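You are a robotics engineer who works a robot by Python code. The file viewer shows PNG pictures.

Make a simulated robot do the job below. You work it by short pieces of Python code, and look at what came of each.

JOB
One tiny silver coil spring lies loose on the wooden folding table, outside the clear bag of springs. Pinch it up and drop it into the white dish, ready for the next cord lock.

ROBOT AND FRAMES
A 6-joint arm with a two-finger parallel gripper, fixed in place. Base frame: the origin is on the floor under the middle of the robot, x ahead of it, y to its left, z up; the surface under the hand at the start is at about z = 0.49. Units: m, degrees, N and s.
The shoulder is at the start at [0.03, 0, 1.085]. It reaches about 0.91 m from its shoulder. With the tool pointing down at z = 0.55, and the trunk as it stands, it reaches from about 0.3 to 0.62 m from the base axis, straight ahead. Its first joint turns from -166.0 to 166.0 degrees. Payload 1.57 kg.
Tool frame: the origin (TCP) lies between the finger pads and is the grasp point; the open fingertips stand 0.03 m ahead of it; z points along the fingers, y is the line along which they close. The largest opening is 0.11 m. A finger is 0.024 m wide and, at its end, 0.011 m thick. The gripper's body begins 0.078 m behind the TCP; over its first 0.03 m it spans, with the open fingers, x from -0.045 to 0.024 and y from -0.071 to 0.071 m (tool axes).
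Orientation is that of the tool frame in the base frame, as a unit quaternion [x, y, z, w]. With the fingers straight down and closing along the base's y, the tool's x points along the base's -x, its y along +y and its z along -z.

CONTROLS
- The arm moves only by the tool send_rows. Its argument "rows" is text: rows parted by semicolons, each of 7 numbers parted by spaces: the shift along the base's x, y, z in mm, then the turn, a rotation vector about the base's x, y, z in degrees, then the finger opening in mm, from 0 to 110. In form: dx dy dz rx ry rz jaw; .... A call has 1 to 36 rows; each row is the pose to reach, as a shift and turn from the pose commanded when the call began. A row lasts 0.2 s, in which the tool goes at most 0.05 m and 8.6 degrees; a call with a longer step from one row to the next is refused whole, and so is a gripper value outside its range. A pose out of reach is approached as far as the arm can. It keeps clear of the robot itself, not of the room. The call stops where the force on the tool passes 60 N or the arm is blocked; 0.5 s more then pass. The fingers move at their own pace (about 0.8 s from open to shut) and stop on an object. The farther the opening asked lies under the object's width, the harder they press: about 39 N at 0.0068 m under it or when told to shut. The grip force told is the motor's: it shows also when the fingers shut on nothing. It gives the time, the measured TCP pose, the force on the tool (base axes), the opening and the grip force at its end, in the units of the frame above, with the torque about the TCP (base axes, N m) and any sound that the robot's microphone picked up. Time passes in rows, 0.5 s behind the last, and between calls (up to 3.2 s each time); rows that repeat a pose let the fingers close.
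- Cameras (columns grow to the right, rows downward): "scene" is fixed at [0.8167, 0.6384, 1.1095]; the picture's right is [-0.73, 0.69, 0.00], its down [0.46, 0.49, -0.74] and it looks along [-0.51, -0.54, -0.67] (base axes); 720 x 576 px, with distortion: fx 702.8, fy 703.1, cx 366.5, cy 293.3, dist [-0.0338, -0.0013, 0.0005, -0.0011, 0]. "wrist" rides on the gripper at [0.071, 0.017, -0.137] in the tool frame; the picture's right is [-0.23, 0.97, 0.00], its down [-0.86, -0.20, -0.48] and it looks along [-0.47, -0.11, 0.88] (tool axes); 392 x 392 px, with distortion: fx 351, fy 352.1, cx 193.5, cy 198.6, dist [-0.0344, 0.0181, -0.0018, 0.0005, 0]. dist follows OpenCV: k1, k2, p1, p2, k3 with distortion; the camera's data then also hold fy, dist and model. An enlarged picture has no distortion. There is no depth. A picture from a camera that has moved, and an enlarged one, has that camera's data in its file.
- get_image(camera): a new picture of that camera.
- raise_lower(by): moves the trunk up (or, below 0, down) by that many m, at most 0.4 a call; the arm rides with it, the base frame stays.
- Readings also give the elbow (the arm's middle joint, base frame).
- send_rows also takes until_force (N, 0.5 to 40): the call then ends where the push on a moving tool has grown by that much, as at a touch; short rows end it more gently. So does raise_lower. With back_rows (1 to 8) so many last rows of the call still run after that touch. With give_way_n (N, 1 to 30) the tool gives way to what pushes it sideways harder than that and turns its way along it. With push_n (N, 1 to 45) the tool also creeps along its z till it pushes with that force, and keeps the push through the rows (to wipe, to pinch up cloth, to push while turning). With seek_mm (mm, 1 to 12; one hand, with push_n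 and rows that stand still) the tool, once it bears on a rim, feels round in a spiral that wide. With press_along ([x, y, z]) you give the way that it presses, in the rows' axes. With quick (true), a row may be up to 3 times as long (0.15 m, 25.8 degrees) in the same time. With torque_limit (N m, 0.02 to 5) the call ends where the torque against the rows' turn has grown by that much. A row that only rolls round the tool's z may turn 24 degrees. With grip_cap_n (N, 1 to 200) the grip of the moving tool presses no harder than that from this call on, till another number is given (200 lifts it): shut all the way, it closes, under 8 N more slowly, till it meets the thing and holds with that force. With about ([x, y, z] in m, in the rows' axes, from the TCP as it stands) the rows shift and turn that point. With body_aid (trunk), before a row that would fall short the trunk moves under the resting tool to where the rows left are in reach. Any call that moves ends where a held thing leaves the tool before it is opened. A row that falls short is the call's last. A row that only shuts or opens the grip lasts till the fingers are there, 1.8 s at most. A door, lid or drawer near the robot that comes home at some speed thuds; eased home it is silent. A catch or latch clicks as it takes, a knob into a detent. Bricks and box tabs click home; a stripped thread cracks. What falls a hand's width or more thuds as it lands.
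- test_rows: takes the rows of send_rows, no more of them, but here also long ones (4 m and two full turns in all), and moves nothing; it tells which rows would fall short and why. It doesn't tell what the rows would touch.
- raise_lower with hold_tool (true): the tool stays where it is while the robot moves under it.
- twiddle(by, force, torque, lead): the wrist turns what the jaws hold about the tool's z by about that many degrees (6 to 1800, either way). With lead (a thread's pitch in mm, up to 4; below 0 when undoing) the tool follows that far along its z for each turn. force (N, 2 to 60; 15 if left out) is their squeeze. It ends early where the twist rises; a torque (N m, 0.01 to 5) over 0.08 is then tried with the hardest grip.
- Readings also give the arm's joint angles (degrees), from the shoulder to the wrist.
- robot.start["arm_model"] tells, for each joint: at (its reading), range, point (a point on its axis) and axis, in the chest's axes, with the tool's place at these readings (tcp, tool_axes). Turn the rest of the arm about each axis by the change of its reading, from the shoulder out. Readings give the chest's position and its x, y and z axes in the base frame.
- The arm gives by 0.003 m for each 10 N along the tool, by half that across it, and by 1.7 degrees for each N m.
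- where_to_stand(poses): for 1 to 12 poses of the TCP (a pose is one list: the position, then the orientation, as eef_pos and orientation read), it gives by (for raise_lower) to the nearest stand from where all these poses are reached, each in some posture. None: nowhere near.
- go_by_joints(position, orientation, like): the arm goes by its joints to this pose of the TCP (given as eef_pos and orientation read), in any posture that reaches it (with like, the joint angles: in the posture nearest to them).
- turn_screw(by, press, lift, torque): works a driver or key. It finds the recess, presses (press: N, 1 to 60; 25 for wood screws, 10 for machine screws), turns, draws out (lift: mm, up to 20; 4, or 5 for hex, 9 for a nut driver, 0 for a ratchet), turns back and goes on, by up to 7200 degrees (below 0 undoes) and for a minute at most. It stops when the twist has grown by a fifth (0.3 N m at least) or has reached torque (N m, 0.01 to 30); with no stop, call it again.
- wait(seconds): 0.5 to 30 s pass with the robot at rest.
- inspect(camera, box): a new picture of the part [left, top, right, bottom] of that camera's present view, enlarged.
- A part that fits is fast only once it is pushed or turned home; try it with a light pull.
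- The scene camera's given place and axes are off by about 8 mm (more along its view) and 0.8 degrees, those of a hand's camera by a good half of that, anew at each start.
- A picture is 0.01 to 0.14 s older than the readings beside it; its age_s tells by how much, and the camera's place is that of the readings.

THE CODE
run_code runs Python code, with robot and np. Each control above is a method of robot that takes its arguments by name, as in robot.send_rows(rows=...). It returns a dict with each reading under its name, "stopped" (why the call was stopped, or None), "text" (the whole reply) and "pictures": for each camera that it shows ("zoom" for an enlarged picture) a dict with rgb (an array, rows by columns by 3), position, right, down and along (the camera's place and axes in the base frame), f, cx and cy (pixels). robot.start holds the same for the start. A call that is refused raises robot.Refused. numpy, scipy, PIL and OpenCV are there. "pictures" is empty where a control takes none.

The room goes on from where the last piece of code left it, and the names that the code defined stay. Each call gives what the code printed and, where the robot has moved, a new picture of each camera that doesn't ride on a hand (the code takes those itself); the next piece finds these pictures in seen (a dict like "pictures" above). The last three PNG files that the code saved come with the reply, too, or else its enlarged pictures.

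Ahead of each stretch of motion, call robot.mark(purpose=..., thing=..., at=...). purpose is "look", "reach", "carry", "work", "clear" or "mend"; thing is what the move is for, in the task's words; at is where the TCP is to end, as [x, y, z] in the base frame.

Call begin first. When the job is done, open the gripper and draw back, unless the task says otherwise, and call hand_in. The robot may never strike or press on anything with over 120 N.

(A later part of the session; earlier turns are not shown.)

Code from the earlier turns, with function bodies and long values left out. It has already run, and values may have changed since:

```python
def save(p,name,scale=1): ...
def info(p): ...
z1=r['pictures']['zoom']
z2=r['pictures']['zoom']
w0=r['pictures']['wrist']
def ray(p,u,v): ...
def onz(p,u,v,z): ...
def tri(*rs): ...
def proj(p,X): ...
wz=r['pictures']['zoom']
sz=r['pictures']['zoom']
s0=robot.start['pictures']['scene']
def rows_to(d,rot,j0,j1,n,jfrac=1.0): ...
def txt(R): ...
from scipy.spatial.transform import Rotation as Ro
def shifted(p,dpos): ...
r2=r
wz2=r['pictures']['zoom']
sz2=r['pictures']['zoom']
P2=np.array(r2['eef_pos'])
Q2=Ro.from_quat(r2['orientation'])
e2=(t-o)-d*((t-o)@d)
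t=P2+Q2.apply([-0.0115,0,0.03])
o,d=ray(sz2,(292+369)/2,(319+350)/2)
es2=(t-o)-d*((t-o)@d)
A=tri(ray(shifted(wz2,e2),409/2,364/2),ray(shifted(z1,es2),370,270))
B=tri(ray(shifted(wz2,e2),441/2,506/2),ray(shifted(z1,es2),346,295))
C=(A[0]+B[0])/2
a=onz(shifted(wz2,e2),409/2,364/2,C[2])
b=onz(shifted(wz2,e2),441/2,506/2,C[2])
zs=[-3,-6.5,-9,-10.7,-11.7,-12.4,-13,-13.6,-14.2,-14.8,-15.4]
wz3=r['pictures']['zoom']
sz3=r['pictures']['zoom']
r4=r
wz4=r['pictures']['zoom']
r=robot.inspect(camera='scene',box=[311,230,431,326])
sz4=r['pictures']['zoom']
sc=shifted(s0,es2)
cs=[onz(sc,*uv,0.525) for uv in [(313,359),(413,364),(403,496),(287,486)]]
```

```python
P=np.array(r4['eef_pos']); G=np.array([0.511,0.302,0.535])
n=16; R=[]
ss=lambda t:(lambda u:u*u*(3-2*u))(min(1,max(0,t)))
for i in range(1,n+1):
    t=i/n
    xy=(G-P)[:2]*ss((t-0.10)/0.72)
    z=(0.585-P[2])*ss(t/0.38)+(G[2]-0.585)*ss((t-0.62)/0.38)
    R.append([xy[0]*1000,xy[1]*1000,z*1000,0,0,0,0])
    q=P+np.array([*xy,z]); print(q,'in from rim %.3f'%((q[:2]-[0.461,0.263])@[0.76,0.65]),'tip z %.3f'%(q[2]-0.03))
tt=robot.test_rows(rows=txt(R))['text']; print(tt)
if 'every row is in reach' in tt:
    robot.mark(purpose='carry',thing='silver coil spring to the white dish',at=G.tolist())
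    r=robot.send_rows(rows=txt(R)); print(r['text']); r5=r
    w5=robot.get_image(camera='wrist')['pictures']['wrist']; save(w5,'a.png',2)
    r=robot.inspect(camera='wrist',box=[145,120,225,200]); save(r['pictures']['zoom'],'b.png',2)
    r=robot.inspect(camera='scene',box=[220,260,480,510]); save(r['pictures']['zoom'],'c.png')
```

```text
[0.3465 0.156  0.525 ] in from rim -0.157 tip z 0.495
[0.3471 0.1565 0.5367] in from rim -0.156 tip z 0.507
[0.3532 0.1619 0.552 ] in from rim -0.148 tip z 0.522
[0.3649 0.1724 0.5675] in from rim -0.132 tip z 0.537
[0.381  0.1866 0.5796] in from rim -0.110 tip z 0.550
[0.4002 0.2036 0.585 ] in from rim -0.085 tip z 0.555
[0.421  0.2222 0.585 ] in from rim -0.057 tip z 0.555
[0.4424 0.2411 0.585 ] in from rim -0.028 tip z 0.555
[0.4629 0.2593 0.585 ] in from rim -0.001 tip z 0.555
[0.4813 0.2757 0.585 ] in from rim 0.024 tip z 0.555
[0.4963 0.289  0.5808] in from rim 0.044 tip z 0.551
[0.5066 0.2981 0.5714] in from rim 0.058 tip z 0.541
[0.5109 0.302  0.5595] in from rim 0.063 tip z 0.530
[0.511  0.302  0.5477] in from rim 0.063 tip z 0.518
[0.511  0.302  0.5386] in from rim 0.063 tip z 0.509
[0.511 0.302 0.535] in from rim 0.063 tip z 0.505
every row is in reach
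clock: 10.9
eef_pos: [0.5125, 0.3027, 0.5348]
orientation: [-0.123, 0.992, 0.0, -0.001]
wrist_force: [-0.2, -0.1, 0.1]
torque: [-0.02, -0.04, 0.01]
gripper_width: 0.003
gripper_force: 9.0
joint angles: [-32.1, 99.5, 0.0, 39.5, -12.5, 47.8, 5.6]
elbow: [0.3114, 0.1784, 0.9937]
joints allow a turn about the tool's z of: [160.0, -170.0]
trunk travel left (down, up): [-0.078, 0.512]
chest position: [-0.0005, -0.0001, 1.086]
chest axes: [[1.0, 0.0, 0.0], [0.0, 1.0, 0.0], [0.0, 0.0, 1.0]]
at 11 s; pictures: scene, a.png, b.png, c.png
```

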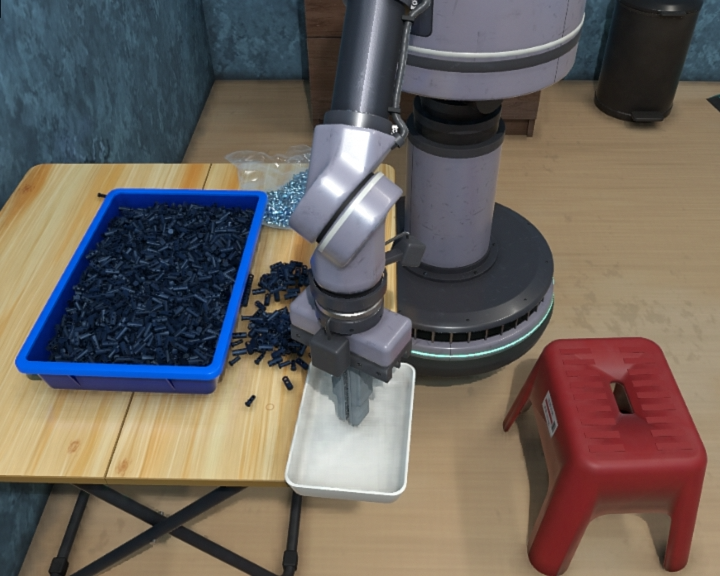

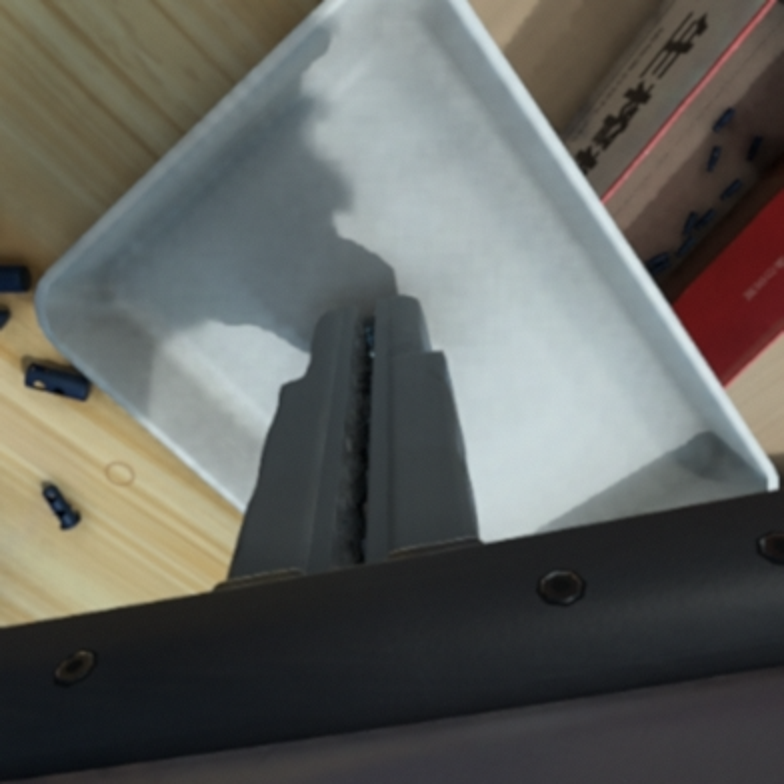

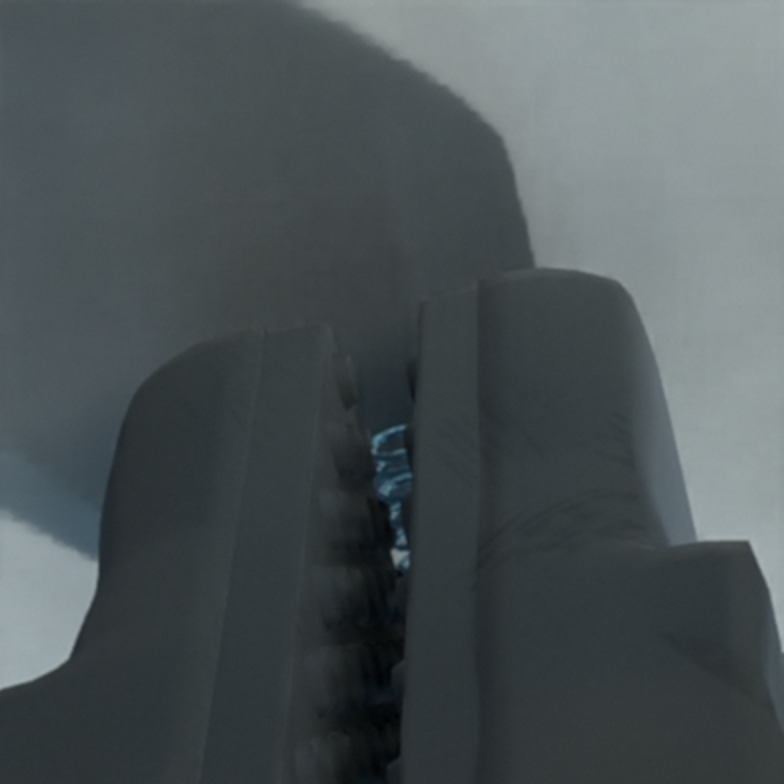

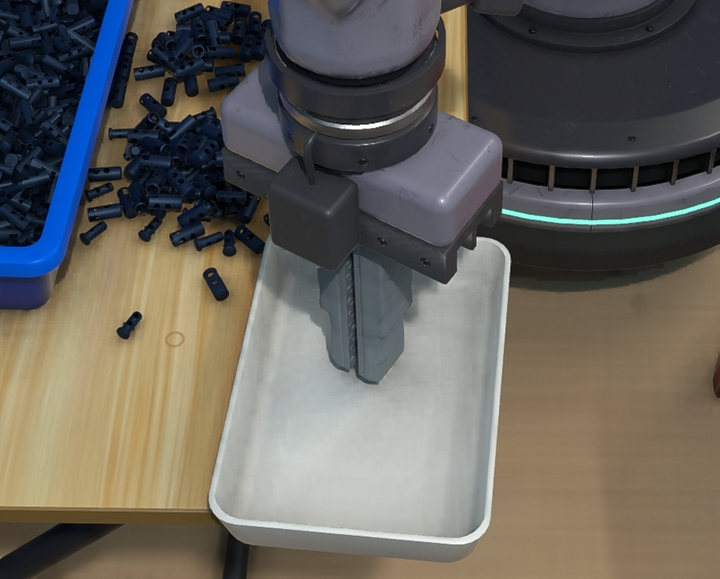

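```python
robot.mark(purpose='clear',thing='silver coil spring in the white dish',at=[0.491,0.285,0.665])
r=robot.send_rows(rows='0 0 0 0 0 0 22'); print(r['text'])
w6=robot.get_image(camera='wrist')['pictures']['wrist']; save(w6,'a.png',2)
```

```text
clock: 11.6
eef_pos: [0.5125, 0.3027, 0.5348]
orientation: [-0.123, 0.992, 0.0, -0.001]
wrist_force: [0.1, 1.2, -0.4]
mean force: [-0.33, -0.38, 0.03]
torque: [0.01, -0.01, -0.02]
gripper_width: 0.0227
gripper_force: 0.1
joint angles: [-32.1, 99.5, 0.0, 39.5, -12.5, 47.8, 5.6]
elbow: [0.3114, 0.1784, 0.9937]
joints allow a turn about the tool's z of: [160.0, -170.0]
trunk travel left (down, up): [-0.078, 0.512]
chest position: [-0.0005, -0.0001, 1.086]
chest axes: [[1.0, 0.0, 0.0], [0.0, 1.0, 0.0], [0.0, 0.0, 1.0]]
at 12 s; pictures: scene, a.png
```

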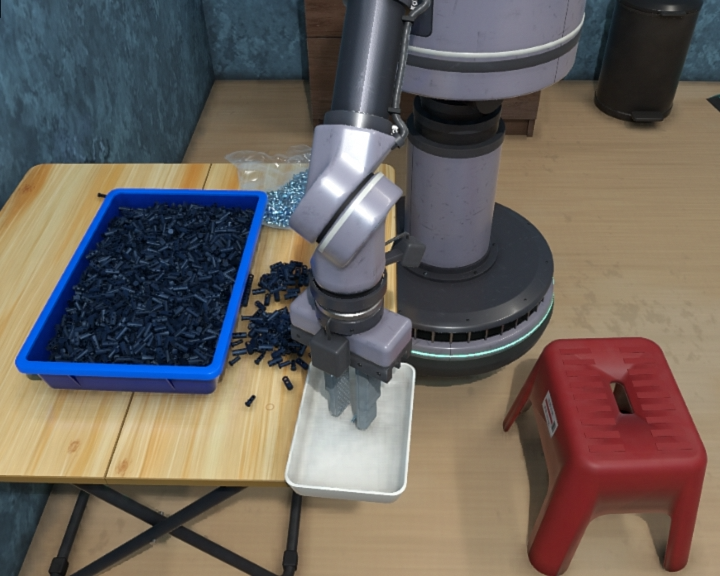

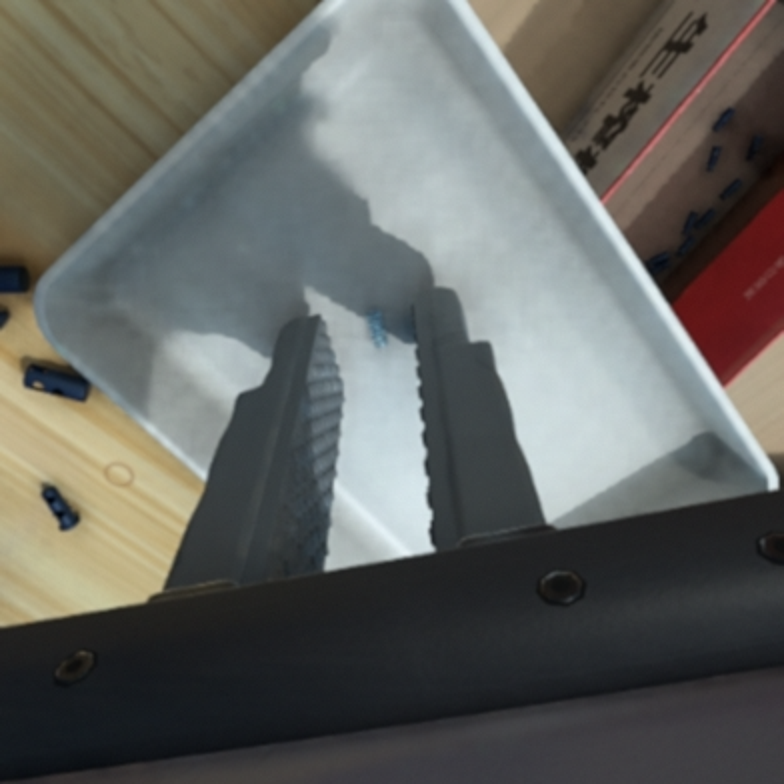

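```python
robot.mark(purpose='clear',thing='silver coil spring in the white dish',at=[0.491,0.285,0.665])
n=7
R=[[-20*ss((i/n-0.25)/0.75),-17*ss((i/n-0.25)/0.75),130*ss(i/n),0,0,0,22+48*min(1,max(0,(i-2)/5))] for i in range(1,n+1)]
r=robot.send_rows(rows=txt(R)); print(r['text'])
r=robot.inspect(camera='scene',box=[270,350,440,505]); save(r['pictures']['zoom'],'a.png')
w7=robot.get_image(camera='wrist')['pictures']['wrist']; save(w7,'b.png',2)
```

```text
clock: 13.4
eef_pos: [0.4904, 0.2853, 0.6653]
orientation: [-0.122, 0.992, 0.002, -0.001]
wrist_force: [0.1, 0.4, 0.0]
torque: [0.02, -0.01, -0.04]
gripper_width: 0.0702
gripper_force: 0.1
joint angles: [-31.7, 72.5, 0.0, 74.5, -9.5, 38.3, 7.5]
elbow: [0.3167, 0.1779, 1.1527]
joints allow a turn about the tool's z of: [160.0, -180.0]
trunk travel left (down, up): [-0.078, 0.512]
chest position: [-0.0005, -0.0001, 1.086]
chest axes: [[1.0, 0.0, 0.0], [0.0, 1.0, 0.0], [0.0, 0.0, 1.0]]
at 13 s; pictures: scene, a.png, b.png
```

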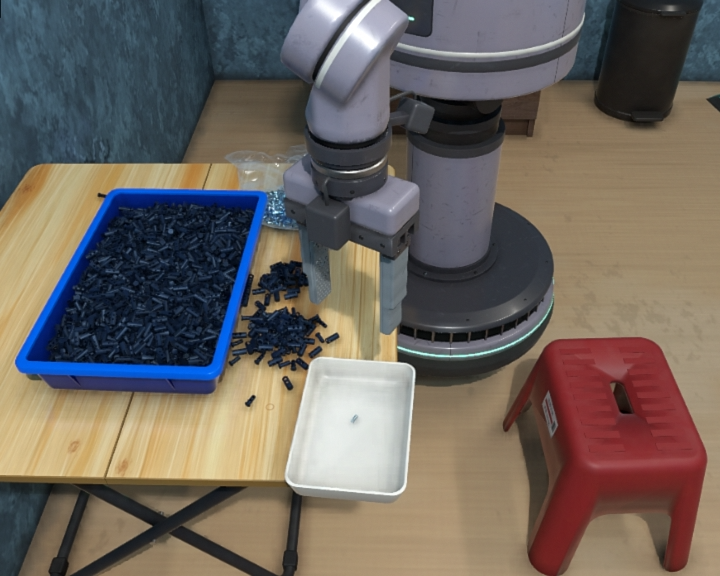

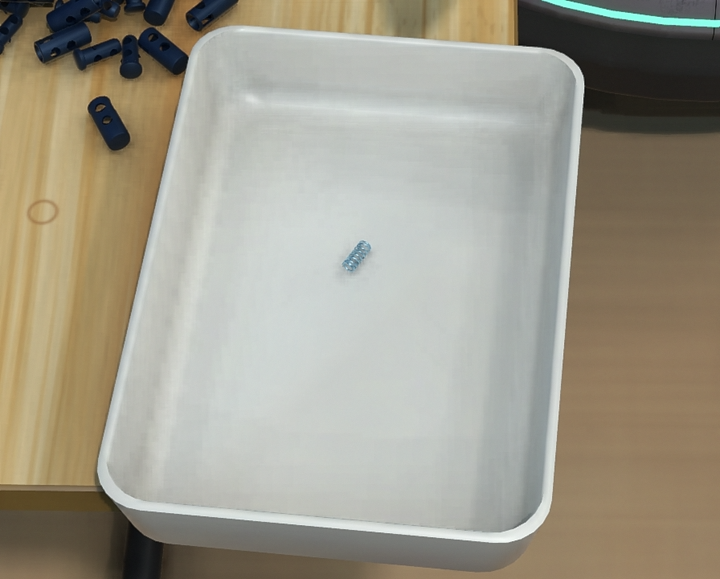

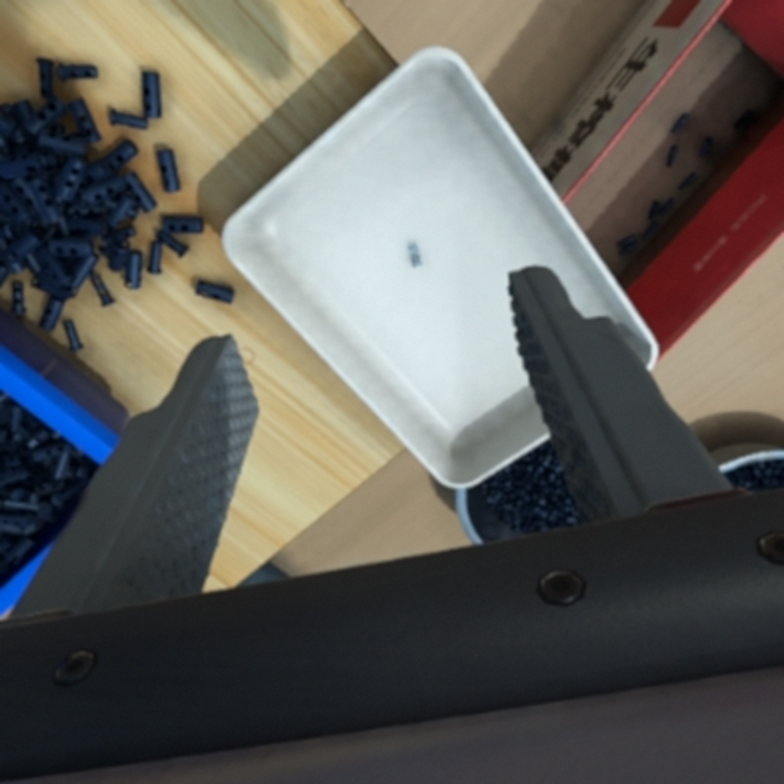

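Request:
hand_in()

```text
Handed in.
```

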